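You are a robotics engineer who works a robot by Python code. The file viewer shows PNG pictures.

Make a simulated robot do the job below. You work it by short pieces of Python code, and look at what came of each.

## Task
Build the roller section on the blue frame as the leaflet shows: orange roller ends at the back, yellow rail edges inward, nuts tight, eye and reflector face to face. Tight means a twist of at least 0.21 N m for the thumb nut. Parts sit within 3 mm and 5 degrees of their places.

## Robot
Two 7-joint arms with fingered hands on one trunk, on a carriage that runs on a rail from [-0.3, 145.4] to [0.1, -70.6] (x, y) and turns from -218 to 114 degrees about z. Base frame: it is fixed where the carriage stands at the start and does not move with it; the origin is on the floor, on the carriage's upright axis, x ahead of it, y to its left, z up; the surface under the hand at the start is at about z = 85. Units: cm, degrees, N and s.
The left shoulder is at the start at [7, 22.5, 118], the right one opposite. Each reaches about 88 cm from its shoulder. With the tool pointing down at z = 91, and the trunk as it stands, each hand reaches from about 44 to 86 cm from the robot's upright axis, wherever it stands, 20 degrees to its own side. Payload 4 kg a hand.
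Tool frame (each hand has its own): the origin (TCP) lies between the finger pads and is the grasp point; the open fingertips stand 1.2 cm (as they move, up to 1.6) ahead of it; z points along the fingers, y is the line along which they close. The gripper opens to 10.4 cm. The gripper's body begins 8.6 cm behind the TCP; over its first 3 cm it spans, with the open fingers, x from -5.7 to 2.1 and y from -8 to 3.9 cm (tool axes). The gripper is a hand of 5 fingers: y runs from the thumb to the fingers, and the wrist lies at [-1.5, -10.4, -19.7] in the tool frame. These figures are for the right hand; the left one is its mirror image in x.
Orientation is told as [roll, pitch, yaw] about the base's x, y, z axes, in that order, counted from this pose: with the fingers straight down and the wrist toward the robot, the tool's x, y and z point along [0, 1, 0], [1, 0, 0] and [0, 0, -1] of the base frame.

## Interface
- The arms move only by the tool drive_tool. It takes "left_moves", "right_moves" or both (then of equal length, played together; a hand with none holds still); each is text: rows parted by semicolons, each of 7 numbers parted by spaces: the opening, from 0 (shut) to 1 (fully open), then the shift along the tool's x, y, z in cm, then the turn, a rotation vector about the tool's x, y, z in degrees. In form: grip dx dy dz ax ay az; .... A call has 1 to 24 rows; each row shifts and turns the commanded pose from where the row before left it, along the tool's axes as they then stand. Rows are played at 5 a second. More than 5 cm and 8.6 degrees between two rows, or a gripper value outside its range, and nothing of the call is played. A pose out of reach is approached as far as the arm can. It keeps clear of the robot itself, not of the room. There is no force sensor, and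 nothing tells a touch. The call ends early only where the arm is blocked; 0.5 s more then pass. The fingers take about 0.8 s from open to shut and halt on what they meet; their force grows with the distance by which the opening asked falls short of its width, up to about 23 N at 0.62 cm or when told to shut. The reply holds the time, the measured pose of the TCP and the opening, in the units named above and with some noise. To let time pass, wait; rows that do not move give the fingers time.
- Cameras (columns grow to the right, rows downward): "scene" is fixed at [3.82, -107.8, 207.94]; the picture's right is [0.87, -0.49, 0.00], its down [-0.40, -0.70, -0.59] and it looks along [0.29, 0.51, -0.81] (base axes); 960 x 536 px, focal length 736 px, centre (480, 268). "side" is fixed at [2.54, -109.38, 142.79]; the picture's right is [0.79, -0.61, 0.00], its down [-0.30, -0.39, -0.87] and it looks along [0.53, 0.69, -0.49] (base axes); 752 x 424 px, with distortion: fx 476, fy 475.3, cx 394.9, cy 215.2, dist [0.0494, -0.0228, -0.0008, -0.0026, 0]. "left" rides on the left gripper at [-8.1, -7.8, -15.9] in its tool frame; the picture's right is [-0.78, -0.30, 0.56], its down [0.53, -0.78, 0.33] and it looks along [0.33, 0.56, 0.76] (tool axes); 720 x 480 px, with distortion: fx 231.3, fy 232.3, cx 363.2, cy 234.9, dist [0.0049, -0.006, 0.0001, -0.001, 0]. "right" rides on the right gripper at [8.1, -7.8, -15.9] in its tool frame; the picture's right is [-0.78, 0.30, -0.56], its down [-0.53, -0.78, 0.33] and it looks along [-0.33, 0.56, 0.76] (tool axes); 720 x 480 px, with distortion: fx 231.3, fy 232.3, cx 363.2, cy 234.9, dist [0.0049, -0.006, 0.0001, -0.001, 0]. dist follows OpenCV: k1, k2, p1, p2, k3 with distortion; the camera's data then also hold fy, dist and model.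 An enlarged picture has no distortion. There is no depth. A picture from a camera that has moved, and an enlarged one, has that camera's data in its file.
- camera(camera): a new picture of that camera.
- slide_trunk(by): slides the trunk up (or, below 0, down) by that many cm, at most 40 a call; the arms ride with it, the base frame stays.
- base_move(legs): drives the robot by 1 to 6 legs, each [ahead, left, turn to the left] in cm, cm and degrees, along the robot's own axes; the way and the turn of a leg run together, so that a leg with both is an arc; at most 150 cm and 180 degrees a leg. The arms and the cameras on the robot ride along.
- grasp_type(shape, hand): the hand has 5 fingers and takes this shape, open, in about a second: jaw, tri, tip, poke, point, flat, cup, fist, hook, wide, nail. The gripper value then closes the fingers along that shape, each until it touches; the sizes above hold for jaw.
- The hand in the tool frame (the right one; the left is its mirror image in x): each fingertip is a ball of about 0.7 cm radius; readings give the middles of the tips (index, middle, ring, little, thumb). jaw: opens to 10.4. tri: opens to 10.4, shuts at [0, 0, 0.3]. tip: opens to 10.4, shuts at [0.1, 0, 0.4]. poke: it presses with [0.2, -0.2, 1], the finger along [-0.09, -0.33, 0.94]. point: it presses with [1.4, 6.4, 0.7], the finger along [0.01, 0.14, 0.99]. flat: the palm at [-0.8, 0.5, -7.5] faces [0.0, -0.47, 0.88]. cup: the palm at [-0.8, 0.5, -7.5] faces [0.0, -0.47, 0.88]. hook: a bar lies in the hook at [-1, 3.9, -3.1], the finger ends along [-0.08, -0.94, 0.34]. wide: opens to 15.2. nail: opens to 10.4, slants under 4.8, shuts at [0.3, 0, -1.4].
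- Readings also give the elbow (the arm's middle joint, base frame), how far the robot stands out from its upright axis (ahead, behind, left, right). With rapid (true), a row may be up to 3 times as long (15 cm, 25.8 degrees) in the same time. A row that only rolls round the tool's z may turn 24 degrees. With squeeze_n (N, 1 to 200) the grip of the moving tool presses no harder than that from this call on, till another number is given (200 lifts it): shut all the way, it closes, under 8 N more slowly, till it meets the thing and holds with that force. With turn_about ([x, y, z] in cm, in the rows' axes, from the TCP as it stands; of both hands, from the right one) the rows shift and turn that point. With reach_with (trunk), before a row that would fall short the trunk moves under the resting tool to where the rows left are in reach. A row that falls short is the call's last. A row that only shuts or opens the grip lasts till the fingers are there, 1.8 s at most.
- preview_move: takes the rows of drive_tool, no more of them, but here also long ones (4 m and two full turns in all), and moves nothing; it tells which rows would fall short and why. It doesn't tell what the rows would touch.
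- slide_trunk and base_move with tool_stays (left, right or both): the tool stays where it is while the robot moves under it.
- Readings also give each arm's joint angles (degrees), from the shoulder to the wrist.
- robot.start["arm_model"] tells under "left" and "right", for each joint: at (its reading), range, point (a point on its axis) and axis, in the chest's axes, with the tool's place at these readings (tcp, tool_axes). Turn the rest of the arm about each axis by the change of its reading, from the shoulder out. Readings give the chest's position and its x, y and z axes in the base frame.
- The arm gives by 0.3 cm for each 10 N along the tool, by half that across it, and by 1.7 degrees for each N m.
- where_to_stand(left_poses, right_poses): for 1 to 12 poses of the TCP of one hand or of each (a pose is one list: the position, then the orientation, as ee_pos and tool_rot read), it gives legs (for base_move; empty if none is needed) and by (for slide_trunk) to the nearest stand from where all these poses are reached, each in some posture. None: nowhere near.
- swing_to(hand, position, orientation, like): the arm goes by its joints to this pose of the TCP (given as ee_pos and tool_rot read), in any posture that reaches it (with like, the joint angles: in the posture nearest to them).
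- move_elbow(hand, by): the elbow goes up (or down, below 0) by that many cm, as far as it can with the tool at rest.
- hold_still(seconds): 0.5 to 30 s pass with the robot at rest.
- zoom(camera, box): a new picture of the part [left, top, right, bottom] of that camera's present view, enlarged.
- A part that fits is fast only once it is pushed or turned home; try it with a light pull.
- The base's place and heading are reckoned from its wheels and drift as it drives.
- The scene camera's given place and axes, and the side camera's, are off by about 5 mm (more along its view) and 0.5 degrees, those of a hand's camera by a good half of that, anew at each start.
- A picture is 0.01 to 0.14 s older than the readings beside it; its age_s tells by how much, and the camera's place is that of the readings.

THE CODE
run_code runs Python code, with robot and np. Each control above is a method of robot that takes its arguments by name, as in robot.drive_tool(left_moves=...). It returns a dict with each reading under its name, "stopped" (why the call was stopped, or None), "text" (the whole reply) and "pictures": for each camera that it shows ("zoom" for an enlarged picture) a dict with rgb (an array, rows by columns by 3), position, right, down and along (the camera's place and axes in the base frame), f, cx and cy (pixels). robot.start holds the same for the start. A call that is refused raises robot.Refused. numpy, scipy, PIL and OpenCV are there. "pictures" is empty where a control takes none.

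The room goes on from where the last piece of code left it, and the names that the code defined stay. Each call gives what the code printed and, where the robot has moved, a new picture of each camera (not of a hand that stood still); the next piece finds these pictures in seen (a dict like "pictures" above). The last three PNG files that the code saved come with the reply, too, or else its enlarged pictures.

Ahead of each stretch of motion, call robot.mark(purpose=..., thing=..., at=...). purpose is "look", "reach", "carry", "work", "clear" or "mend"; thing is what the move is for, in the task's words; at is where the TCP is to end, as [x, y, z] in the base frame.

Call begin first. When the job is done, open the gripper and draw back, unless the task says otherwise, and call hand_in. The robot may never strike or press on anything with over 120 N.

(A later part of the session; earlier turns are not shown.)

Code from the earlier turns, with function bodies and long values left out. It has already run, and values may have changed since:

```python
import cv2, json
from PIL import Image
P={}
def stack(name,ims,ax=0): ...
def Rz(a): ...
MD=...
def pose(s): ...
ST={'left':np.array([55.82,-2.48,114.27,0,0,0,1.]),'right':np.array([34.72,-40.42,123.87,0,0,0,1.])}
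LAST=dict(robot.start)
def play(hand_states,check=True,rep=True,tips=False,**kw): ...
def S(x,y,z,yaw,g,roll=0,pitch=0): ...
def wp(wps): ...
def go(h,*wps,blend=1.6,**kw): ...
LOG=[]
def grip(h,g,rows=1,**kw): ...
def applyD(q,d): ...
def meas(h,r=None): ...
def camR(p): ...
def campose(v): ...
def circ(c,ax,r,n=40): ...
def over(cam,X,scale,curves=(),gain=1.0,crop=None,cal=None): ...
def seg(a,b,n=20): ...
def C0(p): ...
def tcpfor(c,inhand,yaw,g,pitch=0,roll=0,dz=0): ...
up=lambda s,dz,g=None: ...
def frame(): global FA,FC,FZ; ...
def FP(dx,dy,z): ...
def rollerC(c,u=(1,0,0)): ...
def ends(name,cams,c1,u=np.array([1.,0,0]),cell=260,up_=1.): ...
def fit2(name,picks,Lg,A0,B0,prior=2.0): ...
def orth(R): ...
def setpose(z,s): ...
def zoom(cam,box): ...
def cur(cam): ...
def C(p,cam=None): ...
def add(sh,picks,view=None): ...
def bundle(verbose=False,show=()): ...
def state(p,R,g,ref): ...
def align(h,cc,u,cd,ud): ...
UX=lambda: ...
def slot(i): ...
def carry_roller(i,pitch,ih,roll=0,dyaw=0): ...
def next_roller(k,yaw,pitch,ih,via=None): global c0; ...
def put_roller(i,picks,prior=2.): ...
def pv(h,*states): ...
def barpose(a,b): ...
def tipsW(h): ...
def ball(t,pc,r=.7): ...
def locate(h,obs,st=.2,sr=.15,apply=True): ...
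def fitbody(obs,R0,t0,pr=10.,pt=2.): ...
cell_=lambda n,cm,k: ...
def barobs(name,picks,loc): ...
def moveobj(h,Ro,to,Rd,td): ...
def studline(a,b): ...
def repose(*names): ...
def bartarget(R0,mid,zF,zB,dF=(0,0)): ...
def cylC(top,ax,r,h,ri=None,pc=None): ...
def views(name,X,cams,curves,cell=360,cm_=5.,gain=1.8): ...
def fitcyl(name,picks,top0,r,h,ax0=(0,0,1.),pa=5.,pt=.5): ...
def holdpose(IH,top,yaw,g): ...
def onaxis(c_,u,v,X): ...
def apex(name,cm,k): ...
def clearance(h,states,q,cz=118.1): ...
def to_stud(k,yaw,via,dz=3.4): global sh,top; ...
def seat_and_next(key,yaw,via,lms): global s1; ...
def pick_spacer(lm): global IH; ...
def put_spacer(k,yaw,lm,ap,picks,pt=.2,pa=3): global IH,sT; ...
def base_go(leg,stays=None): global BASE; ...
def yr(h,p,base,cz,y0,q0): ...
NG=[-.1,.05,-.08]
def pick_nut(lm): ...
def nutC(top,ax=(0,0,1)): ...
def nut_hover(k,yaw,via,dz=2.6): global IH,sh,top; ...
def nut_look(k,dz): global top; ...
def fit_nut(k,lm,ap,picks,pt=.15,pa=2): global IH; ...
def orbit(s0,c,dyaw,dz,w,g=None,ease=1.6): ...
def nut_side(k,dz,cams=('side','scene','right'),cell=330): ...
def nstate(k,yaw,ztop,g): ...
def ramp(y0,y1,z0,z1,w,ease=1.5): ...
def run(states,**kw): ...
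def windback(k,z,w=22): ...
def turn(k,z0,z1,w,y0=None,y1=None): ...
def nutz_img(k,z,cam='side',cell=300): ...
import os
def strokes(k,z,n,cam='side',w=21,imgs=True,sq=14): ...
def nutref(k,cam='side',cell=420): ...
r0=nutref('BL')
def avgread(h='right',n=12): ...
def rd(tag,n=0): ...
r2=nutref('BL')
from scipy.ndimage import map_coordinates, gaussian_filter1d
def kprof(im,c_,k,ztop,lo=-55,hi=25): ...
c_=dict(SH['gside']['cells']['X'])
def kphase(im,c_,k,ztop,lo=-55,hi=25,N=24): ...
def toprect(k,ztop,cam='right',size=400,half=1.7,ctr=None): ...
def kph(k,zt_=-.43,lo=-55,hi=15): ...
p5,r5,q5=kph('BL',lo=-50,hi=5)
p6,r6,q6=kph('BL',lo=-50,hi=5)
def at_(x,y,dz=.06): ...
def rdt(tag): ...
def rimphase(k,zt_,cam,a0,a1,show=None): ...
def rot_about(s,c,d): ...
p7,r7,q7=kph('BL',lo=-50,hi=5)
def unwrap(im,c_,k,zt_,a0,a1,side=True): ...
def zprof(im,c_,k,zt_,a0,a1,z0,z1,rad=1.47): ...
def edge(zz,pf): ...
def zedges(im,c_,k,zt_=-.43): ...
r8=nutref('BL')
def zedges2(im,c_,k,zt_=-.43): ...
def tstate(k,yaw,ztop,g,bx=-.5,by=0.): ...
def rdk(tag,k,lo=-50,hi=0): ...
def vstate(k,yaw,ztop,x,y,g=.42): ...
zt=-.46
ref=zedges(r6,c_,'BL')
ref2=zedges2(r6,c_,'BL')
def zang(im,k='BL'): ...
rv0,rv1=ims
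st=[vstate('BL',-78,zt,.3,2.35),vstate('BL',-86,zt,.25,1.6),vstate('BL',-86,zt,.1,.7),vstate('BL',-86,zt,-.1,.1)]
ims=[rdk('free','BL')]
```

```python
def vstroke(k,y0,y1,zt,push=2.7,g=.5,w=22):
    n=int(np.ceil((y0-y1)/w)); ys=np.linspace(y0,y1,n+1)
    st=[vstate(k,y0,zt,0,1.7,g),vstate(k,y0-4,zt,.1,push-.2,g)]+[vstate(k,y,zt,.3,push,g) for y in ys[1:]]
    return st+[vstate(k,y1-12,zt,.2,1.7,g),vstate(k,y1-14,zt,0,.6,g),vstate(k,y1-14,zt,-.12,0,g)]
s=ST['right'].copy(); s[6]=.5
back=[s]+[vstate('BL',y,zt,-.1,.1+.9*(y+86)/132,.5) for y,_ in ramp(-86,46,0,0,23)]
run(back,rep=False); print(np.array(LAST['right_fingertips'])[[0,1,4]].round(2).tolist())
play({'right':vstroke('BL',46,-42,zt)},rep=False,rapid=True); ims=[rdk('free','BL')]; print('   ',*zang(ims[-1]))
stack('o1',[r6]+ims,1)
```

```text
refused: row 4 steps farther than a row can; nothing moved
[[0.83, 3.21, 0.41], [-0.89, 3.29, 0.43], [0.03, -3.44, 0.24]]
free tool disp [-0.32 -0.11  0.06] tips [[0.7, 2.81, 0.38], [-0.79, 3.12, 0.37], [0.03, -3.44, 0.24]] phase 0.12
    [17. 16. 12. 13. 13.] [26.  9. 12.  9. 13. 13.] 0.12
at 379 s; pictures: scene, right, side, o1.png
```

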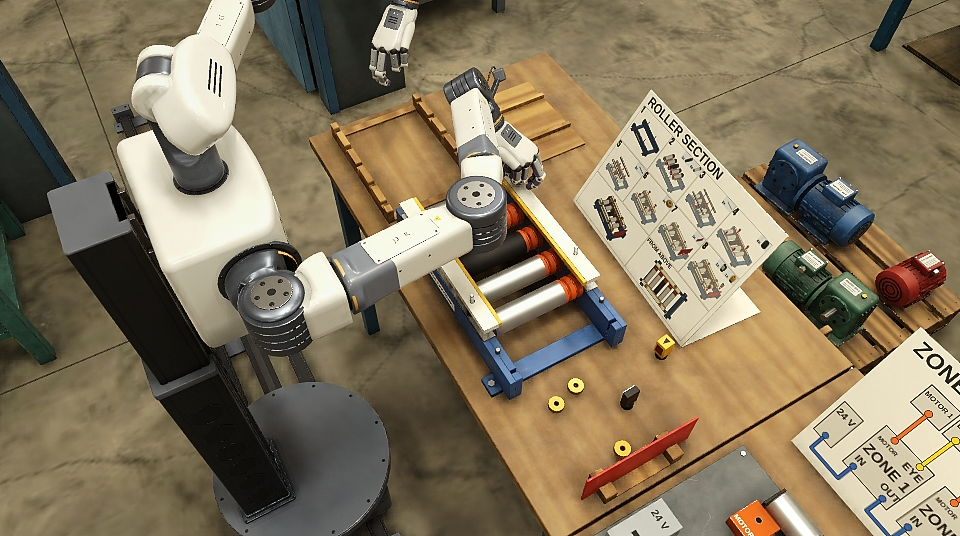

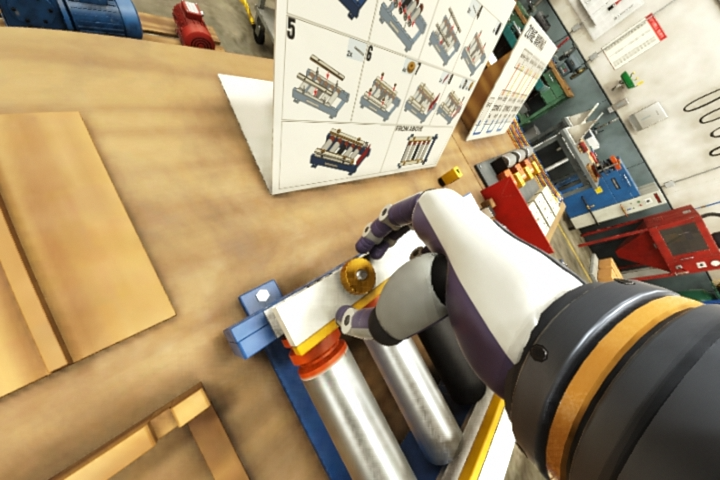

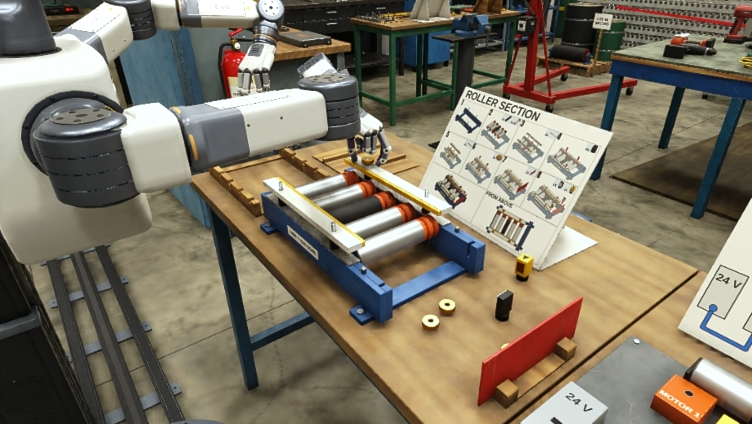

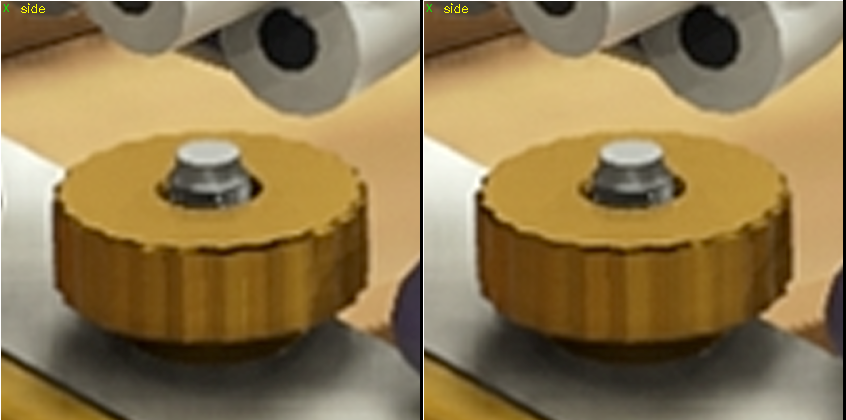

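```python
def circum(T):
    A=2*(T[1:,:2]-T[0,:2]); b=(T[1:,:2]**2).sum(1)-(T[0,:2]**2).sum(); c=np.linalg.solve(A,b); return c,np.linalg.norm(T[0,:2]-c)
for L,st in LOG[-75:]:
    if 'right_fingertips' not in L: continue
    T=np.array(L['right_fingertips'])[[0,1,4]]; s=st['right']
    p,R=meas('right',L); n=R.T@(P['sBL']-p)
    if s[6]<.05 or n[1]>1.0:
        c,Rr=circum(T); d=np.linalg.norm(T[:,:2]-n[:2],axis=1)
        print('t %.0f g %.2f yaw %4.0f'%(L['time'],s[6],s[5]),'tipz-stud',(n[2]-T[:,2]).round(2),'R %.2f'%Rr,'c',c.round(2),'stud xy',n[:2].round(2),'d',d.round(2),'x',T[:,0].round(2),'gap',L['right_finger_gap'])
```

```text
0.32 yaw   55 tipz-stud [9.26 9.28 9.44] R 2.55 c [0.02 0.02] stud xy [11.22 44.73] d [43.55 44.02 48.58] x [ 0.91 -0.89 -0.01] gap 3.31
t 199 g 0.32 yaw   55 tipz-stud [9.25 9.27 9.43] R 2.55 c [0.02 0.02] stud xy [11.23 44.71] d [43.54 44.01 48.56] x [ 0.91 -0.89 -0.01] gap 3.31
t 200 g 0.32 yaw   55 tipz-stud [9.25 9.27 9.43] R 2.55 c [0.02 0.02] stud xy [11.23 44.71] d [43.54 44.01 48.56] x [ 0.91 -0.89 -0.01] gap 3.31
t 204 g 0.32 yaw   55 tipz-stud [9.25 9.27 9.43] R 2.55 c [0.02 0.02] stud xy [11.23 44.71] d [43.53 44.   48.55] x [ 0.91 -0.89 -0.01] gap 3.31
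t 206 g 0.32 yaw   55 tipz-stud [9.26 9.28 9.44] R 2.55 c [0.02 0.02] stud xy [11.22 44.73] d [43.55 44.02 48.58] x [ 0.91 -0.89 -0.01] gap 3.31
t 208 g 0.32 yaw   55 tipz-stud [9.26 9.28 9.44] R 2.55 c [0.02 0.02] stud xy [11.22 44.73] d [43.55 44.02 48.58] x [ 0.91 -0.89 -0.01] gap 3.31
t 209 g 0.32 yaw   55 tipz-stud [9.25 9.27 9.43] R 2.55 c [0.02 0.02] stud xy [11.21 44.74] d [43.56 44.03 48.58] x [ 0.91 -0.89 -0.01] gap 3.31
t 212 g 0.32 yaw   55 tipz-stud [9.26 9.28 9.44] R 2.55 c [0.02 0.02] stud xy [11.21 44.74] d [43.56 44.03 48.58] x [ 0.91 -0.89 -0.01] gap 3.31
t 218 g 0.32 yaw   55 tipz-stud [9.25 9.27 9.43] R 2.55 c [0.02 0.02] stud xy [39.67 66.15] d [74.59 75.55 79.32] x [ 0.91 -0.89 -0.01] gap 3.31
t 220 g 0.32 yaw   22 tipz-stud [9.25 9.27 9.43] R 2.55 c [0.02 0.02] stud xy [39.66 66.17] d [74.6  75.56 79.33] x [ 0.91 -0.89 -0.01] gap 3.31
t 222 g 0.32 yaw   22 tipz-stud [9.37 9.39 9.55] R 2.55 c [0.02 0.02] stud xy [39.65 66.18] d [74.61 75.56 79.33] x [ 0.91 -0.89 -0.01] gap 3.31
t 223 g 0.32 yaw   22 tipz-stud [9.36 9.38 9.54] R 2.55 c [0.02 0.02] stud xy [39.61 66.38] d [74.76 75.71 79.49] x [ 0.91 -0.89 -0.01] gap 3.31
t 224 g 0.32 yaw   22 tipz-stud [9.24 9.26 9.42] R 2.55 c [0.02 0.02] stud xy [39.61 66.08] d [74.5  75.46 79.23] x [ 0.91 -0.89 -0.01] gap 3.31
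t 228 g 0.32 yaw   22 tipz-stud [9.51 9.53 9.69] R 2.55 c [0.02 0.02] stud xy [39.34 66.15] d [74.42 75.37 79.15] x [ 0.91 -0.89 -0.01] gap 3.31
t 232 g 0.32 yaw   22 tipz-stud [9.43 9.45 9.61] R 2.55 c [0.02 0.02] stud xy [39.47 66.13] d [74.47 75.43 79.2 ] x [ 0.91 -0.89 -0.01] gap 3.31
t 233 g 0.32 yaw   22 tipz-stud [9.43 9.45 9.61] R 2.55 c [0.02 0.02] stud xy [39.5  66.16] d [74.51 75.47 79.24] x [ 0.91 -0.89 -0.01] gap 3.31
t 235 g 0.32 yaw   22 tipz-stud [9.44 9.46 9.62] R 2.55 c [0.02 0.02] stud xy [39.46 66.14] d [74.48 75.43 79.21] x [ 0.91 -0.89 -0.01] gap 3.31
t 236 g 0.32 yaw   22 tipz-stud [9.44 9.46 9.62] R 2.55 c [0.02 0.02] stud xy [39.46 66.14] d [74.48 75.43 79.21] x [ 0.91 -0.89 -0.01] gap 3.31
t 237 g 0.32 yaw   22 tipz-stud [9.44 9.46 9.62] R 2.55 c [0.02 0.02] stud xy [39.46 66.14] d [74.48 75.43 79.21] x [ 0.91 -0.89 -0.01] gap 3.31
t 240 g 0.32 yaw   22 tipz-stud [9.43 9.45 9.61] R 2.55 c [0.02 0.02] stud xy [39.47 66.15] d [74.49 75.45 79.22] x [ 0.91 -0.89 -0.01] gap 3.31
t 241 g 0.32 yaw   22 tipz-stud [9.2  9.22 9.38] R 2.55 c [0.02 0.02] stud xy [11.14 44.53] d [43.34 43.8  48.36] x [ 0.91 -0.89 -0.01] gap 3.31
t 247 g 0.00 yaw  -15 tipz-stud [-12.38 -12.43 -12.27] R 2.03 c [-0.15 -0.02] stud xy [39.47 -9.22] d [40.08 41.84 40.12] x [ 0.91 -0.87 -0.01] gap 2.16
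t 252 g 0.00 yaw  110 tipz-stud [2.18 2.13 2.4 ] R 1.96 c [-0.15  0.06] stud xy [ 0.03 -0.06] d [1.98 2.13 1.84] x [ 0.91 -0.87 -0.01] gap 2.15
t 254 g 0.00 yaw  110 tipz-stud [0.73 0.68 0.84] R 1.93 c [-0.14  0.1 ] stud xy [-0.21 -0.01] d [2.05 2.   1.83] x [ 0.91 -0.87 -0.08] gap 2.15
t 260 g 0.00 yaw  -70 tipz-stud [0.45 0.4  0.55] R 1.93 c [-0.14  0.09] stud xy [-0.14  0.28] d [1.77 1.76 2.11] x [ 0.91 -0.87 -0.02] gap 2.08
t 261 g 0.00 yaw  -70 tipz-stud [ 0.05 -0.    0.15] R 2.00 c [-0.15  0.02] stud xy [-0.19  0.02] d [2.01 1.98 2.01] x [ 0.91 -0.87 -0.04] gap 2.12
t 263 g 0.00 yaw  -70 tipz-stud [-0.42 -0.4  -0.26] R 2.00 c [-0.33 -0.02] stud xy [-0.17  0.05] d [1.85 1.97 2.05] x [ 0.86 -0.78 -0.02] gap 2.14
t 271 g 0.00 yaw  -66 tipz-stud [-0.34 -0.29 -0.2 ] R 2.00 c [-0.24 -0.11] stud xy [-0.3  -0.12] d [2.05 1.99 2.  ] x [ 0.93 -0.93 -0.02] gap 2.11
t 279 g 0.00 yaw  -66 tipz-stud [-0.31 -0.25 -0.16] R 1.94 c [-0.19  0.04] stud xy [-0.22  0.19] d [1.85 1.79 2.09] x [ 1.03 -0.74  0.16] gap 2.1
t 287 g 0.00 yaw  -66 tipz-stud [-0.31 -0.4  -0.35] R 1.99 c [-0.26  0.05] stud xy [-0.28  0.17] d [1.89 1.86 2.12] x [ 0.84 -0.9   0.1 ] gap 2.36
t 294 g 0.00 yaw  -66 tipz-stud [-0.52 -0.41 -0.35] R 1.98 c [-0.35  0.02] stud xy [-0.33  0.15] d [1.87 1.86 2.1 ] x [ 0.94 -0.89  0.1 ] gap 2.21
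t 301 g 0.00 yaw  -66 tipz-stud [-0.53 -0.47 -0.42] R 1.97 c [-0.43  0.1 ] stud xy [-0.43  0.14] d [1.94 1.93 2.  ] x [ 0.95 -0.93  0.08] gap 2.06
t 308 g 0.00 yaw  -66 tipz-stud [-0.81 -0.76 -0.66] R 2.05 c [-0.46  0.01] stud xy [-0.42  0.04] d [2.   2.03 2.06] x [ 0.95 -0.86  0.16] gap 2.13
t 316 g 0.00 yaw  -66 tipz-stud [-0.86 -0.8  -0.74] R 1.98 c [-0.38  0.04] stud xy [-0.43  0.01] d [2.03 1.99 1.96] x [ 0.95 -0.78  0.02] gap 2.17
t 323 g 0.00 yaw  -66 tipz-stud [-0.82 -0.74 -0.66] R 1.96 c [-0.46  0.04] stud xy [-0.46  0.19] d [1.86 1.82 2.11] x [ 0.93 -0.79 -0.12] gap 2.19
t 330 g 0.00 yaw  -66 tipz-stud [-0.8  -0.97 -0.77] R 1.98 c [-0.57  0.13] stud xy [-0.56  0.21] d [1.93 1.91 2.06] x [ 0.98 -0.82 -0.16] gap 2.04
t 338 g 0.00 yaw  -66 tipz-stud [-0.83 -0.79 -0.19] R 4.19 c [-1.41 -2.82] stud xy [-0.74 -0.51] d [1.99 1.9  2.19] x [ 0.81 -1.03  1.23] gap 0.69
t 342 g 0.00 yaw  -26 tipz-stud [-1.   -1.02 -0.89] R 1.96 c [-0.03 -0.13] stud xy [ 0.01 -0.16] d [1.96 2.   1.93] x [ 0.95 -0.98 -0.02] gap 2.04
t 345 g 0.00 yaw  -51 tipz-stud [-0.94 -0.93 -0.74] R 1.92 c [-0.13 -0.13] stud xy [-0.04 -0.11] d [1.86 1.95 1.96] x [ 1.   -1.13 -0.4 ] gap 1.8
t 345 g 0.00 yaw  -51 tipz-stud [-1.02 -0.93 -0.75] R 1.94 c [-0.12 -0.15] stud xy [-0.05 -0.12] d [1.88 1.95 1.98] x [ 1.02 -1.13 -0.32] gap 1.81
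t 346 g 0.00 yaw  -61 tipz-stud [-0.96 -0.91 -0.16] R 2.63 c [-0.3  -1.62] stud xy [-0.43 -0.82] d [1.98 1.82 2.22] x [ 0.69 -0.83  1.48] gap 0.97
t 351 g 0.00 yaw  -26 tipz-stud [-1.09 -1.03 -0.87] R 1.60 c [0.   0.08] stud xy [-0.05  0.18] d [1.54 1.5  1.7 ] x [ 0.8  -1.04 -0.11] gap 1.75
t 352 g 0.00 yaw  -36 tipz-stud [-1.05 -0.94 -0.9 ] R 1.59 c [-0.    0.06] stud xy [-0.05  0.15] d [1.56 1.49 1.66] x [ 0.97 -1.08 -0.27] gap 1.41
t 354 g 0.00 yaw  -46 tipz-stud [-1.05 -0.94 -0.9 ] R 1.55 c [-0.    0.12] stud xy [0.   0.21] d [1.47 1.48 1.64] x [ 0.97 -1.08 -0.51] gap 1.33
t 355 g 0.00 yaw  -56 tipz-stud [-0.82 -0.63 -0.12] R 1.50 c [ 0.36 -0.48] stud xy [ 0.63 -0.43] d [1.41 1.7  1.75] x [ 0.76 -0.8  -1.06] gap 0.83
t 358 g 0.42 yaw  -56 tipz-stud [-1.18 -1.07 -0.9 ] R 3.44 c [1.23 0.21] stud xy [1.05 2.02] d [1.63 2.13 5.13] x [ 0.75 -0.88  0.02] gap 4.91
t 358 g 0.42 yaw  -56 tipz-stud [-1.05 -1.06 -0.89] R 3.30 c [0.93 0.17] stud xy [1.56 2.19] d [1.43 2.55 5.42] x [ 0.93 -0.88  0.02] gap 4.69
t 360 g 0.42 yaw  -68 tipz-stud [-1.16 -1.17 -1.  ] R 3.29 c [0.9  0.16] stud xy [1.61 2.34] d [1.42 2.56 5.58] x [ 0.73 -0.88  0.02] gap 4.81
t 365 g 0.00 yaw  -24 tipz-stud [-0.86 -1.08 -0.88] R 1.74 c [-0.45  0.03] stud xy [-0.52  0.03] d [1.79 1.73 1.76] x [ 0.84 -0.9   0.1 ] gap 1.86
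t 366 g 0.00 yaw  -46 tipz-stud [-0.8  -1.05 -0.45] R 4.44 c [-1.88 -3.06] stud xy [-0.86 -0.19] d [1.76 1.48 2.09] x [ 0.75 -0.97  1.2 ] gap 0.81
t 370 g 0.42 yaw  -36 tipz-stud [-0.95 -1.05 -0.92] R 3.30 c [0.49 0.3 ] stud xy [0.26 1.74] d [1.99 1.95 4.72] x [ 1.11 -0.93  0.02] gap 4.94
t 371 g 0.42 yaw  -43 tipz-stud [-0.93 -1.05 -0.92] R 3.11 c [0.73 0.06] stud xy [0.18 1.48] d [1.83 1.62 4.45] x [ 0.9  -0.84  0.02] gap 4.53
t 372 g 0.42 yaw  -50 tipz-stud [-1.1  -1.09 -0.96] R 2.99 c [0.37 0.  ] stud xy [0.13 1.21] d [1.93 1.81 4.18] x [ 1.   -0.84  0.02] gap 4.38
t 373 g 0.42 yaw  -57 tipz-stud [-1.08 -1.13 -1.  ] R 2.99 c [ 0.35 -0.  ] stud xy [0.06 1.22] d [1.9  1.76 4.19] x [ 0.87 -0.84  0.02] gap 4.35
t 377 g 0.50 yaw   46 tipz-stud [-0.84 -0.86 -0.67] R 3.41 c [-0.18 -0.04] stud xy [-0.07  1.19] d [2.21 2.26 4.63] x [ 0.83 -0.89  0.03] gap 5.14
at 379 s; pictures: none, as the robot has not moved
```

```python
def nip(k,y0,y1,zt,bx=-.15,g=.42):
    return [tstate(k,y0,zt,0,bx)]+[tstate(k,y0+f*(y1-y0),zt,0,bx) for f in (.42,.88,1)]+[tstate(k,y1,zt,g,bx)]
zt=-.45
robot.mark(purpose='work',thing='thumb nut',at=list(tstate('BL',-56,zt,0)[:3]))
s=ST['right'].copy()
run([tstate('BL',y,zt,.42,-.15) for y,_ in ramp(-56,-20,0,0,20)],rep=False); rdk('ready','BL')
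run(nip('BL',-20,-56,zt),rep=False,squeeze_n=200); rn1=rdk('free','BL'); print('   ',*zang(rn1))
stack('o1',[r6,rn1],1)
```

```text
ready tool disp [-0.02 -0.17 -0.04] tips [[0.91, 2.88, 0.33], [-0.82, 2.8, 0.42], [-0.04, -2.96, 0.28]] phase 0.01
free tool disp [-0.17 -0.03  0.12] tips [[0.9, 2.87, 0.36], [-0.93, 2.88, 0.45], [-0.08, -3.04, 0.25]] phase -1.89
    [11. 11. 12. 14. 15.] [15.  5. 11.  6. 14. 15.] -1.89
at 383 s; pictures: scene, right, side, o1.png
```

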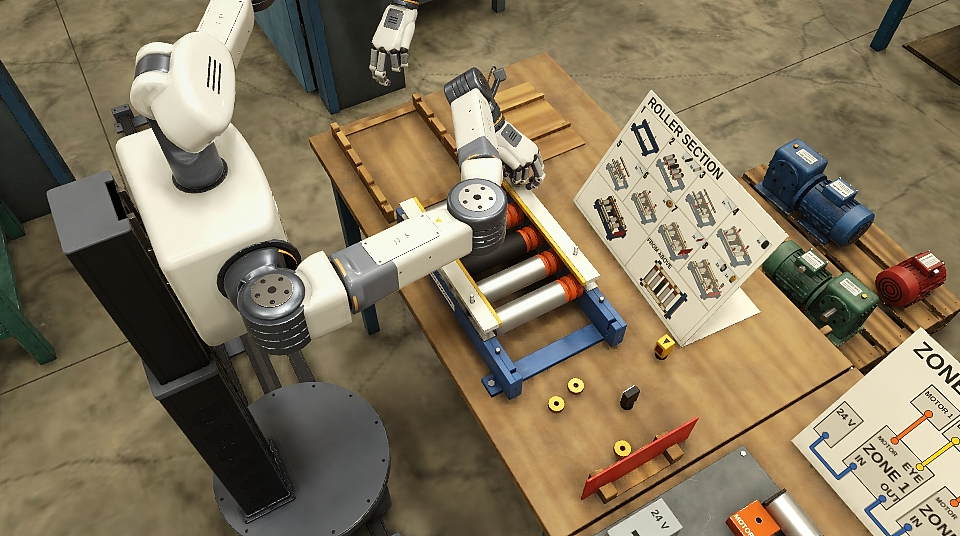

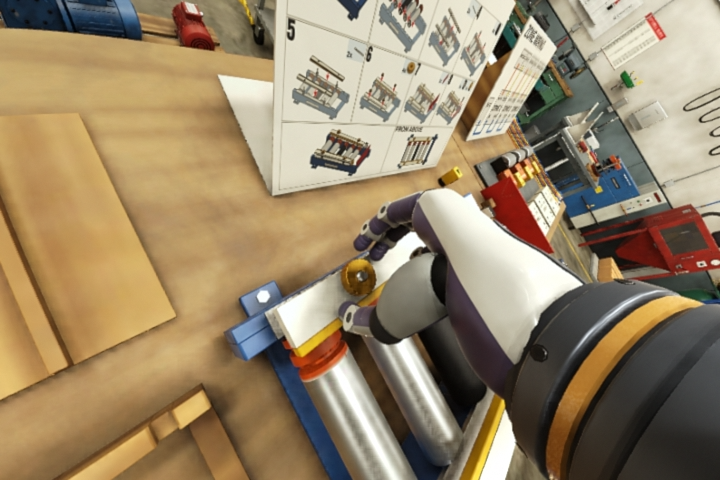

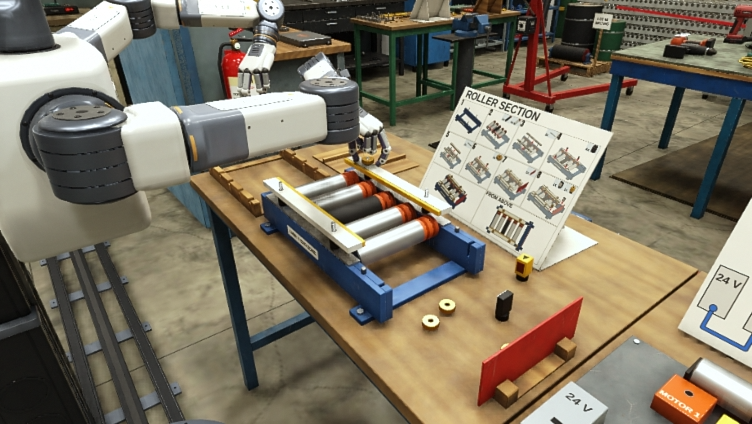

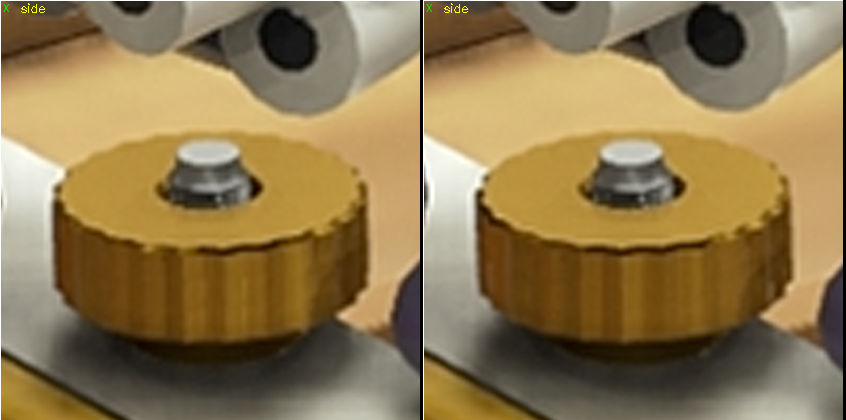

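```python
def e1d(im,axis,a,b,c,d):
    g=im.astype(float).sum(2)
    pf=g[c:d,a:b].mean(0) if axis=='x' else g[a:b,c:d].mean(1)
    x=np.arange(a,b,.25); pf=np.interp(x,np.arange(a,b),pf); dd=np.gradient(gaussian_filter1d(pf,4)); dd*=np.sign(dd[np.argmax(abs(dd))]); i=np.argmax(dd); w=np.clip(dd-.3*dd[i],0,None); w[abs(np.arange(len(dd))-i)>30]=0; return (w*x).sum()/w.sum()
def feats(im): return np.array([e1d(im,'x',38,68,215,260),e1d(im,'x',355,385,205,250),e1d(im,'y',130,150,195,225),e1d(im,'y',160,180,195,225),e1d(im,'x',145,168,183,195),e1d(im,'x',252,275,183,195),e1d(im,'y',200,220,180,235),e1d(im,'y',350,375,185,235),e1d(im,'y',330,352,170,250),e1d(im,'y',235,262,150,270)])
print('left right studfar studnear holeL holeR holeNear collar knurlbot topnear  (px, 105 px/cm; 15 deg = 0.5 px)')
f6=feats(r6)
for nm,im in dict(r0=r0,r2=r2,r5=r5,r6=r6,r7=r7,r8=r8,open=rv0,vfast=ims[0],nip=rn1).items(): print(nm.ljust(6),(feats(im)-f6).round(2))
Image.fromarray(np.hstack([cv2.resize(im[120:230,130:290],None,fx=3,fy=3,interpolation=cv2.INTER_CUBIC) for im in (r6,r7,rn1)])).save('k.png')
```

```text
left right studfar studnear holeL holeR holeNear collar knurlbot topnear  (px, 105 px/cm; 15 deg = 0.5 px)
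r0     [-1.3   9.21 -0.01 -0.16 -0.2  -0.07 -0.18  0.44  0.   -0.36]
r2     [ 0.23  1.24  0.02 -0.    0.05  0.02 -0.02  1.01 -0.23 -0.35]
r5     [ 0.38 -0.57  0.05  0.04  0.17 -0.29  0.31  0.81  0.18  0.71]
r6     [0. 0. 0. 0. 0. 0. 0. 0. 0. 0.]
r7     [ 0.36 -0.74  0.08  0.03 -0.1  -0.26  0.04  0.49  0.04  0.03]
r8     [ 0.33 -0.75  0.06  0.03 -0.03 -0.21  0.02  0.54  0.04  0.03]
open   [ 0.23  1.46 -0.07  0.04 -0.36  0.23 -0.22  1.26 -0.55  0.76]
vfast  [ 0.04  0.79  0.08  0.05 -0.66  0.62 -0.1   0.04 -0.48 -0.24]
nip    [ 0.25  0.45 -0.01  0.06 -0.53  0.13 -0.52  0.29 -0.38 -0.28]
at 383 s; pictures: k.png
```

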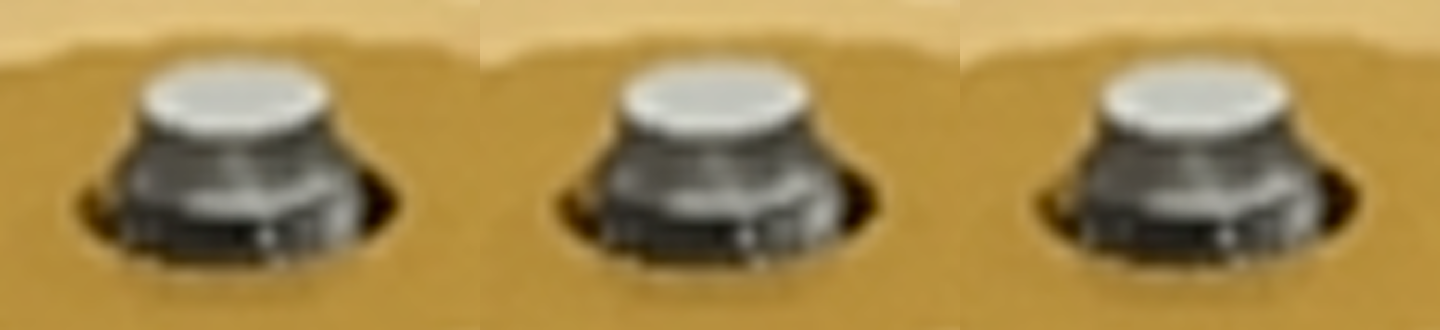

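```python
zt=-.47
robot.mark(purpose='work',thing='thumb nut',at=list(vstate('BL',-56,zt,-3,-2.5)[:3]))
V=lambda x,y: vstate('BL',-56,zt,x,y)
run([V(-.1,-.9),V(-.1,-1.8),V(-.2,-2.5),V(-1.4,-2.55),V(-3.,-2.4),V(-3.2,-1.4),V(-2.2,-.3),V(-.8,0),V(-.15,0)],rep=False); rn2=rdk('free','BL'); print('   ',*zang(rn2)); print((feats(rn2)-f6).round(2))
stack('o1',[rn1,rn2],1)
```

```text
free tool disp [-0.15  0.04  0.16] tips [[0.9, 2.87, 0.36], [-0.93, 2.88, 0.45], [0.0, -3.01, 0.3]] phase -1.93
    [12. 14. 15. 15. 16.] [14.  5. 14. 12. 16. 16.] -1.93
[ 0.28  0.46 -0.05  0.02 -0.47 -0.04 -0.43  0.34 -0.43 -0.5 ]
at 386 s; pictures: scene, side, o1.png
```

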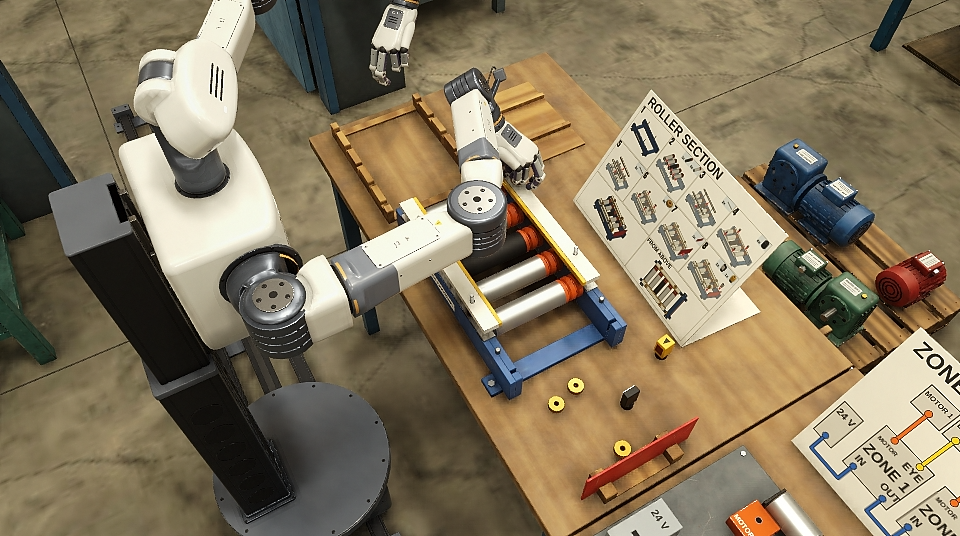

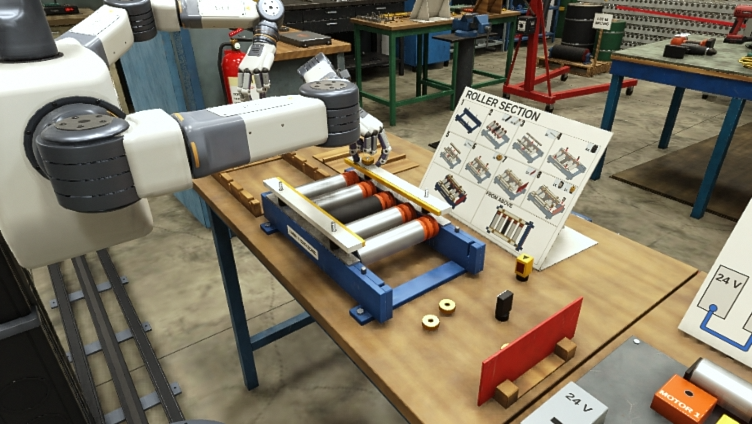

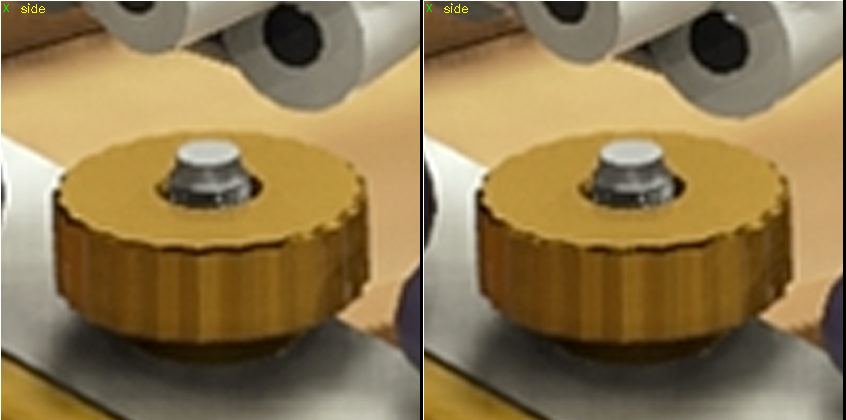

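```python
for L,st in LOG:
    if L.get('time',0)<329 or 'chest axes' not in L: continue
    A=np.array(L['chest axes']); s=st['right']; p,R=pose(s); pm,Rm=meas('right',L)
    print('t %.0f g %.2f yaw %4.0f'%(L['time'],s[6],s[5]),'disp',(pm-p).round(2),'chest',L['chest position'],'tilt x,y (mrad)',(A[2,:2]*1e3).round(1),'yaw',round(A[0,1]*1e3,1),L['right_joint angles'])
```

```text
t 330 g 0.00 yaw  -66 disp [0.2  0.37 0.05] chest [0.25, -21.32, 118.82] tilt x,y (mrad) [1.1 1.9] yaw 1.8 [89.5, -4.7, -90.8, 59.0, 59.4, -110.6, 123.6]
t 338 g 0.00 yaw  -66 disp [ 0.67 -0.22  0.15] chest [0.33, -21.42, 118.77] tilt x,y (mrad) [2.7 0.1] yaw 1.6 [88.7, -4.6, -89.3, 58.4, 57.3, -111.4, 123.0]
t 340 g 0.42 yaw  -26 disp [-0.08 -0.02 -0.03] chest [0.04, -21.52, 119.15] tilt x,y (mrad) [0.3 0.1] yaw 2.1 [90.2, 8.8, -92.6, 81.6, 53.8, -92.7, 98.5]
t 342 g 0.00 yaw  -26 disp [-0.   -0.14 -0.04] chest [0.03, -21.57, 119.15] tilt x,y (mrad) [ 0.1 -0.3] yaw 2.0 [90.2, 8.8, -92.6, 81.6, 53.8, -92.8, 98.8]
t 345 g 0.00 yaw  -51 disp [-0.1  -0.13 -0.01] chest [-0.12, -21.4, 119.04] tilt x,y (mrad) [-0.2 -0.2] yaw 1.9 [89.0, 0.6, -90.7, 69.2, 55.9, -106.0, 114.7]
t 345 g 0.00 yaw  -51 disp [-0.09 -0.13 -0.01] chest [-0.11, -21.41, 119.04] tilt x,y (mrad) [-0.1 -0.3] yaw 2.0 [89.0, 0.6, -90.7, 69.2, 55.9, -106.0, 114.6]
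t 346 g 0.00 yaw  -61 disp [ 0.55 -0.57 -0.04] chest [0.3, -21.62, 118.7] tilt x,y (mrad) [ 2.5 -0.8] yaw 1.7 [89.3, -2.7, -90.8, 61.9, 58.2, -109.4, 120.7]
t 348 g 0.42 yaw  -61 disp [ 0.01 -0.01  0.  ] chest [0.1, -21.44, 118.68] tilt x,y (mrad) [ 0.4 -0.1] yaw 2.0 [89.3, -2.9, -90.7, 62.6, 58.4, -109.7, 121.0]
t 348 g 0.42 yaw  -61 disp [-0.01 -0.    0.02] chest [0.07, -21.43, 118.69] tilt x,y (mrad) [0.2 0. ] yaw 2.0 [89.3, -2.9, -90.7, 62.6, 58.4, -109.7, 121.0]
t 351 g 0.00 yaw  -26 disp [-0.28  0.05  0.04] chest [-0.01, -21.45, 119.21] tilt x,y (mrad) [-0.1 -0.1] yaw 2.1 [90.0, 8.7, -92.8, 81.8, 53.5, -92.9, 98.7]
t 352 g 0.00 yaw  -36 disp [-0.26  0.06  0.05] chest [-0.01, -21.45, 119.21] tilt x,y (mrad) [-0.2 -0.1] yaw 2.1 [89.3, 5.5, -91.9, 77.3, 54.1, -98.5, 105.3]
t 354 g 0.00 yaw  -46 disp [-0.34  0.08  0.05] chest [-0.02, -21.45, 119.21] tilt x,y (mrad) [-0.2  0. ] yaw 2.0 [88.6, 2.3, -90.9, 72.4, 54.7, -103.8, 111.8]
t 355 g 0.00 yaw  -56 disp [-0.49 -0.78  0.16] chest [-0.05, -21.88, 118.44] tilt x,y (mrad) [-1.7 -2.7] yaw 1.2 [89.7, -0.5, -91.4, 66.7, 58.3, -108.1, 118.6]
t 356 g 0.42 yaw  -56 disp [-0.08  0.09 -0.01] chest [0.04, -21.41, 118.45] tilt x,y (mrad) [0.2 0.3] yaw 2.1 [89.9, -1.2, -91.3, 66.0, 58.3, -107.8, 118.2]
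t 358 g 0.42 yaw  -56 disp [-0.03 -0.41  0.02] chest [0.01, -21.51, 118.89] tilt x,y (mrad) [ 0. -1.] yaw 1.9 [90.9, -1.9, -93.9, 69.2, 61.6, -108.4, 123.2]
t 358 g 0.42 yaw  -56 disp [-0.12 -0.26  0.02] chest [0.0, -21.51, 118.9] tilt x,y (mrad) [ 0.  -1.1] yaw 2.1 [92.4, -1.2, -96.0, 70.9, 64.1, -107.5, 124.8]
t 360 g 0.42 yaw  -68 disp [-0.02 -0.98 -0.1 ] chest [0.06, -21.75, 118.97] tilt x,y (mrad) [ 0.  -2.7] yaw 1.6 [91.0, -6.8, -94.6, 60.6, 65.7, -112.5, 131.0]
t 362 g 0.42 yaw  -56 disp [-0.09 -0.04 -0.03] chest [-0.04, -21.57, 118.9] tilt x,y (mrad) [-0.1  0. ] yaw 2.0 [91.8, -1.7, -95.5, 65.6, 61.9, -105.4, 119.7]
t 365 g 0.00 yaw  -24 disp [-0.09  0.1   0.04] chest [0.11, -21.47, 118.72] tilt x,y (mrad) [0.  0.1] yaw 2.1 [93.6, 8.4, -96.9, 81.5, 57.5, -89.0, 99.0]
t 366 g 0.00 yaw  -46 disp [0.31 0.16 0.03] chest [0.2, -21.37, 118.51] tilt x,y (mrad) [2. 1.] yaw 1.9 [93.2, 1.1, -96.4, 70.3, 61.0, -99.9, 112.8]
t 369 g 0.42 yaw  -20 disp [-0.23  0.06 -0.01] chest [-0.01, -21.4, 118.48] tilt x,y (mrad) [0.  0.2] yaw 2.1 [94.8, 10.5, -97.5, 85.7, 58.1, -87.4, 97.5]
t 370 g 0.42 yaw  -36 disp [ 0.64 -0.44 -0.09] chest [0.38, -21.6, 119.3] tilt x,y (mrad) [ 3.1 -0.7] yaw 1.9 [93.1, 4.8, -96.8, 80.9, 58.7, -97.6, 111.0]
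t 371 g 0.42 yaw  -43 disp [ 0.83 -0.65 -0.09] chest [0.44, -21.72, 119.42] tilt x,y (mrad) [ 3.6 -1.6] yaw 1.9 [92.4, 2.4, -96.1, 76.3, 59.7, -101.2, 114.9]
t 372 g 0.42 yaw  -50 disp [ 0.95 -0.93 -0.13] chest [0.44, -21.75, 119.43] tilt x,y (mrad) [ 3.6 -1.9] yaw 1.9 [91.8, -0.1, -95.4, 71.9, 60.4, -104.5, 119.2]
t 373 g 0.42 yaw  -57 disp [ 0.87 -1.01 -0.16] chest [0.46, -21.76, 119.42] tilt x,y (mrad) [ 3.8 -2. ] yaw 1.9 [91.1, -2.7, -94.5, 66.7, 61.3, -107.3, 122.6]
t 374 g 0.42 yaw  -86 disp [-0.02 -0.18 -0.04] chest [0.02, -21.54, 119.4] tilt x,y (mrad) [ 0.8 -0.4] yaw 2.3 [89.0, -12.0, -91.8, 42.3, 65.2, -115.5, 134.8]
t 377 g 0.50 yaw   46 disp [-0.2   0.02  0.07] chest [-0.01, -21.43, 119.06] tilt x,y (mrad) [-0.1  0. ] yaw 2.0 [91.8, 25.9, -94.7, 87.9, 79.7, -50.4, 20.2]
t 379 g 0.50 yaw  -56 disp [-0.32 -0.09 -0.06] chest [0.02, -21.37, 119.91] tilt x,y (mrad) [0.1 0.1] yaw 2.2 [89.7, -1.0, -93.6, 66.4, 59.4, -105.9, 119.5]
t 381 g 0.42 yaw  -20 disp [-0.17  0.04  0.04] chest [0.04, -21.48, 120.35] tilt x,y (mrad) [0.  0.2] yaw 2.1 [90.5, 10.5, -95.1, 84.0, 53.8, -87.7, 95.7]
t 384 g 0.42 yaw  -56 disp [-0.16 -0.07 -0.12] chest [0.04, -21.49, 120.35] tilt x,y (mrad) [0.1 0. ] yaw 2.0 [87.8, -1.1, -91.4, 66.1, 56.5, -106.9, 118.7]
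t 386 g 0.42 yaw  -56 disp [-0.1  -0.12 -0.16] chest [0.01, -21.37, 119.24] tilt x,y (mrad) [0.3 0.1] yaw 2.1 [89.0, -1.0, -91.3, 66.2, 57.3, -107.3, 118.4]
at 386 s; pictures: none, as the robot has not moved
```

```python
zt=-.5
robot.mark(purpose='work',thing='thumb nut',at=list(tstate('BL',-56,zt,0,-.15)[:3]))
run([tstate('BL',y,zt,.42,-.15) for y,_ in ramp(-56,-32,0,0,20)]+[tstate('BL',-32,zt,0,-.15)]+[tstate('BL',y,zt,0,-.15) for y,_ in ramp(-32,-56,0,0,6)],rep=False,squeeze_n=200); rdk('loaded','BL'); print(np.array(LAST['chest axes'])[2,:2]*1e3)
grip('right',.42,rep=False); rn3=rdk('free','BL'); print('   ',*zang(rn3)); print((feats(rn3)-f6).round(2))
stack('o1',[rn2,rn3],1)
```

```text
loaded tool disp [-0.17 -0.16  0.14] tips [[0.99, 1.26, 0.49], [-0.91, 1.24, 0.42], [-0.52, -1.5, 0.22]] phase -3.28
[ 0.1 -0.2]
free tool disp [-0.28 -0.22  0.04] tips [[0.86, 2.9, 0.52], [-0.89, 2.92, 0.49], [-0.02, -2.97, 0.32]] phase -2.66
    [ 9.  6. 13. 16. 15.] [10.  4. 16.  6. 17. 15.] -2.66
[ 0.46  0.35  0.02  0.03 -0.17 -0.18 -0.08  0.31 -0.41 -0.17]
at 391 s; pictures: scene, side, o1.png
```

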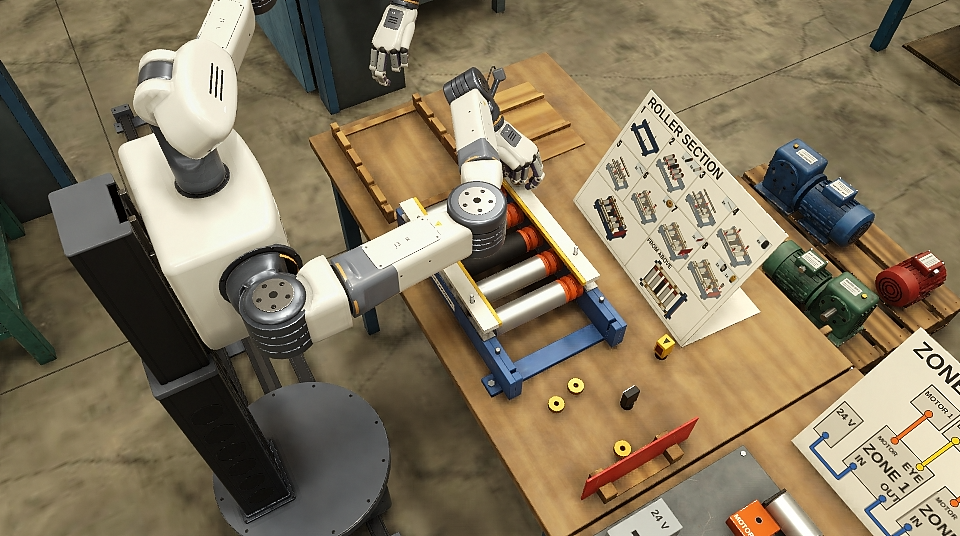

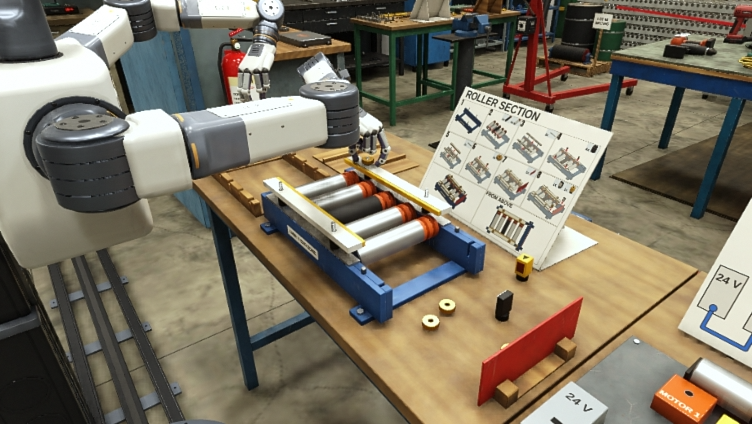

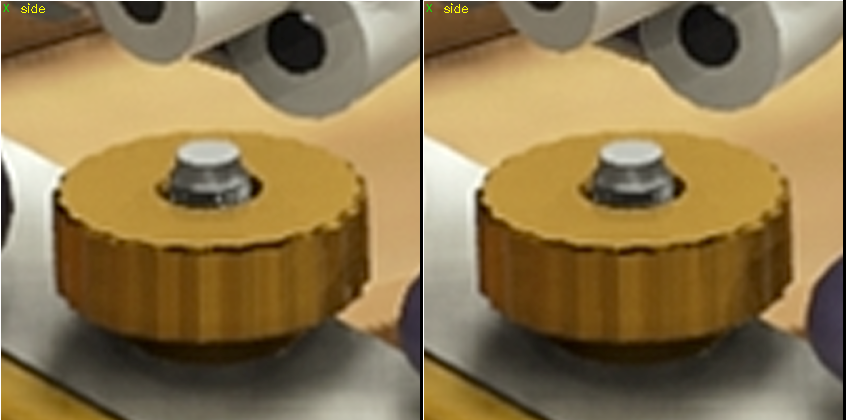

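```python
print({k:np.round(v,2).tolist() for k,v in P.items()})
s1=tcpfor(P['n2'],NG,100,.41)
a=up(ST['right'],4.5); b=S(58,-45,104,50,.41); c=S(51.5,-60,97,98,.41)
print(pv('right',a,b,c,s1))
print(pv('right',a,b,c,s1,up(c,6),tcpfor(P['sBR'],NG,130,0),tcpfor(P['sBR'],NG,0,0),tcpfor(P['sBR'],NG,-130,0)))
```

```text
{'sFL': [39.61, -20.22, 98.55], 'sFR': [39.63, -41.81, 98.56], 'sBL': [62.41, -20.21, 98.56], 'sBR': [62.42, -41.8, 98.55], 'pF': [39.63, -51.4, 93.57], 'pB': [62.44, -51.38, 93.57], 'n1': [45.45, -62.92, 86.5], 'n2': [50.63, -61.59, 86.5], 'n3': [61.16, -60.93, 86.5], 'n4': [50.91, -75.87, 86.5], 'sp1': [47.45, -39.48, 87.52], 'sp2': [55.47, -59.38, 87.52], 'sp3': [65.02, -69.91, 87.51], 'sp4': [67.13, -47.5, 87.52], 'eye': [68.28, -63.69, 89.99], 'refl': [54.93, -70.8, 92.37], 'plF': [39.8, -79.58, 94.08], 'plB': [62.34, -79.64, 94.08], 'boltFL': [37.1, -15.63, 86.7], 'boltFR': [37.13, -53.61, 86.7], 'r1a': [79.56, -6.41, 88.02], 'r1b': [79.55, 15.15, 88.02], 'r2a': [88.27, -11.24, 88.01], 'b1b': [69.17, 15.18, 87.33], 'b2a': [73.37, -3.33, 87.33], 'b1a': [69.18, -6.43, 87.33], 'b2b': [73.36, 18.28, 87.33], 'r2b': [86.04, 10.22, 88.02], 'b2a_': [73.74, -3.33, 87.33], 'b2b_': [73.32, 18.17, 87.33], 'tFL': [39.61, -20.22, 96.85], 'tFR': [39.63, -41.81, 96.86], 'tBL': [62.41, -20.21, 96.86], 'tBR': [62.42, -41.8, 96.85], 'apex': [62.24, -20.57, 96.79]}
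per 6: every row is in reach
per 3: every row is in reach
at 391 s; pictures: scene, side
```

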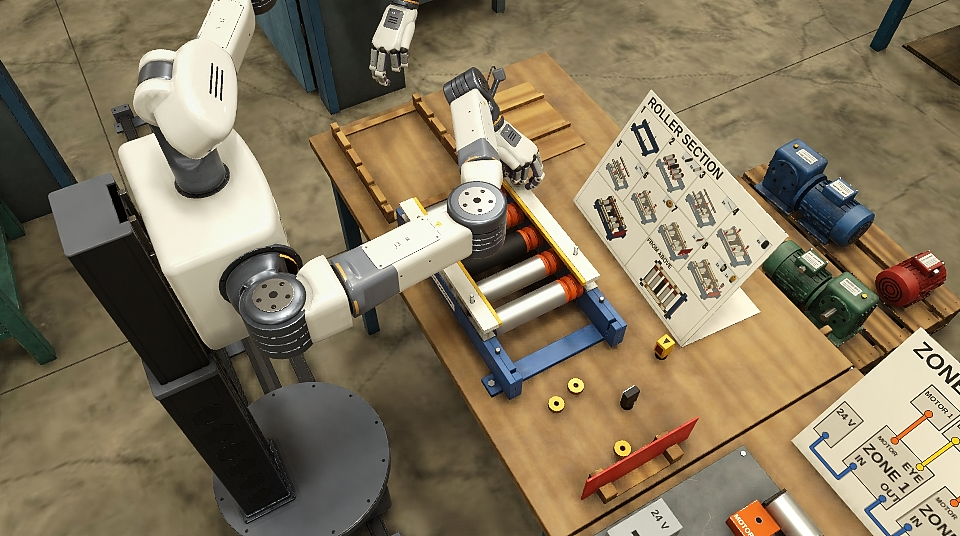

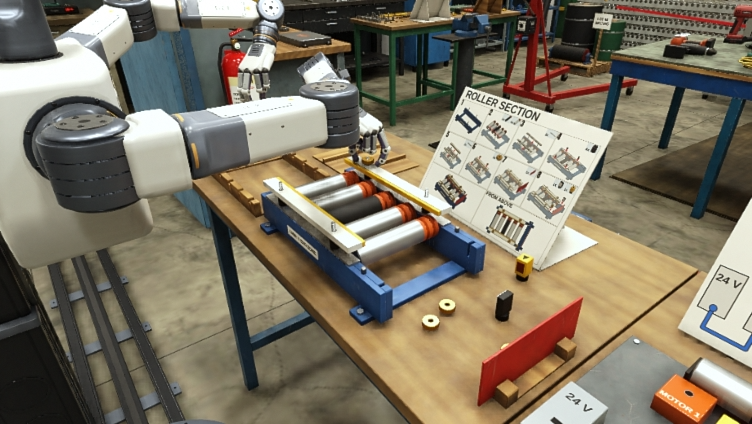

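```python
V=4.2
q0=LAST['right_joint angles']
for yw in (60,80,100,125):
    s1=tcpfor(P['n2'],NG,yw,.41); print('yaw',yw)
    clearance('right',[ST['right'],up(ST['right'],4.5),S(57,-46,104,yw*.6,.41),up(s1,10),s1,up(s1,16),tcpfor(P['sBR'],NG,130,0),tcpfor(P['sBR'],NG,60,0),tcpfor(P['sBR'],NG,0,0),tcpfor(P['sBR'],NG,-70,0),tcpfor(P['sBR'],NG,-130,0)][:(11 if yw==100 else 5)],q0,119)
print(MD['right']['rng'])
```

```text
yaw 60
[ 63. -20. 103. -56.] 0.0 [  95   -2  -92   63   63 -108  116] elbow [ 40. -41. 122.] wrist [ 56. -12. 122.]
[ 57. -46. 104.  36.] 0.0 [ 94  62 -88 104  89 -59   7] elbow [ 24. -73. 120.] wrist [ 49. -53. 123.]
[ 51. -62.  96.  60.] 0.0 [ 79  79 -82  93 117 -63 -54] elbow [ 15. -77. 118.] wrist [ 47. -71. 116.]
[ 51. -62.  86.  60.] 0.0 [ 67  76 -83  89 119 -52 -63] elbow [ 16. -76. 115.] wrist [ 47. -71. 107.]
yaw 80
[ 63. -20. 103. -56.] 0.0 [  95   -2  -92   63   63 -108  116] elbow [ 40. -41. 122.] wrist [ 56. -12. 122.]
[ 57. -46. 104.  48.] 0.0 [ 91  61 -84  99  99 -61 -11] elbow [ 25. -73. 120.] wrist [ 51. -55. 123.]
[ 51. -62.  96.  80.] 0.0 [ 76  73 -76  84 121 -78 -74] elbow [ 18. -76. 117.] wrist [ 50. -72. 117.]
[ 51. -62.  86.  80.] 0.0 [ 64  70 -77  79 121 -68 -82] elbow [ 19. -75. 114.] wrist [ 50. -72. 106.]
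yaw 100
[ 63. -20. 103. -56.] 0.0 [  95   -2  -92   63   63 -108  116] elbow [ 40. -41. 122.] wrist [ 56. -12. 122.]
[ 57. -46. 104.  60.] 0.0 [ 89  59 -80  94 106 -65 -28] elbow [ 26. -72. 119.] wrist [ 53. -55. 124.]
[ 51. -62.  96. 100.] 0.0 [ 75  66 -74  75 121 -92 -91] elbow [ 22. -74. 115.] wrist [ 54. -72. 116.]
[ 51. -62.  86. 100.] 0.0 [ 65  63 -75  71 119 -83 -99] elbow [ 23. -73. 112.] wrist [ 54. -71. 106.]
[ 51. -62. 102. 100.] 0.0 [ 79  66 -69  75 120 -99 -85] elbow [ 22. -74. 117.] wrist [ 54. -72. 122.]
[ 62. -42.  98. 130.] 0.0 [  85   23  -78   38  114 -107 -109] elbow [ 39. -55. 117.] wrist [ 70. -49. 118.]
[ 62. -42.  98.  60.] 0.0 [ 78  47 -73  83  98 -64 -29] elbow [ 31. -67. 114.] wrist [ 58. -51. 118.]
[ 62. -42.  98.   0.] 0.0 [ 80  47 -78 101  54 -74  56] elbow [ 31. -67. 115.] wrist [ 52. -43. 118.]
[ 62. -42.  98. -70.] 0.0 [  90   27  -91   83   59 -110  121] elbow [ 38. -58. 119.] wrist [ 57. -32. 118.]
[  63.  -42.   98. -130.] 0.0 [ 101    9 -122   46  107 -112  160] elbow [ 40. -48. 124.] wrist [ 68. -33. 118.]
yaw 125
[ 63. -20. 103. -56.] 0.0 [  95   -2  -92   63   63 -108  116] elbow [ 40. -41. 122.] wrist [ 56. -12. 122.]
[ 57. -46. 104.  75.] 0.0 [ 86  55 -76  86 113 -74 -46] elbow [ 28. -71. 118.] wrist [ 56. -56. 124.]
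[ 51. -62.  96. 125.] 0.0 [  79   59  -77   67  117 -107 -111] elbow [ 26. -72. 116.] wrist [ 58. -70. 116.]
[ 51. -62.  86. 125.] 0.0 [  70   56  -80   63  115  -98 -119] elbow [ 26. -71. 112.] wrist [ 58. -69. 106.]
[[ -66.  170.]
 [ -23.  147.]
 [-147.  147.]
 [   2.  144.]
 [-164.  164.]
 [-115.  115.]
 [-172.  172.]]
at 391 s; pictures: none, as the robot has not moved
```

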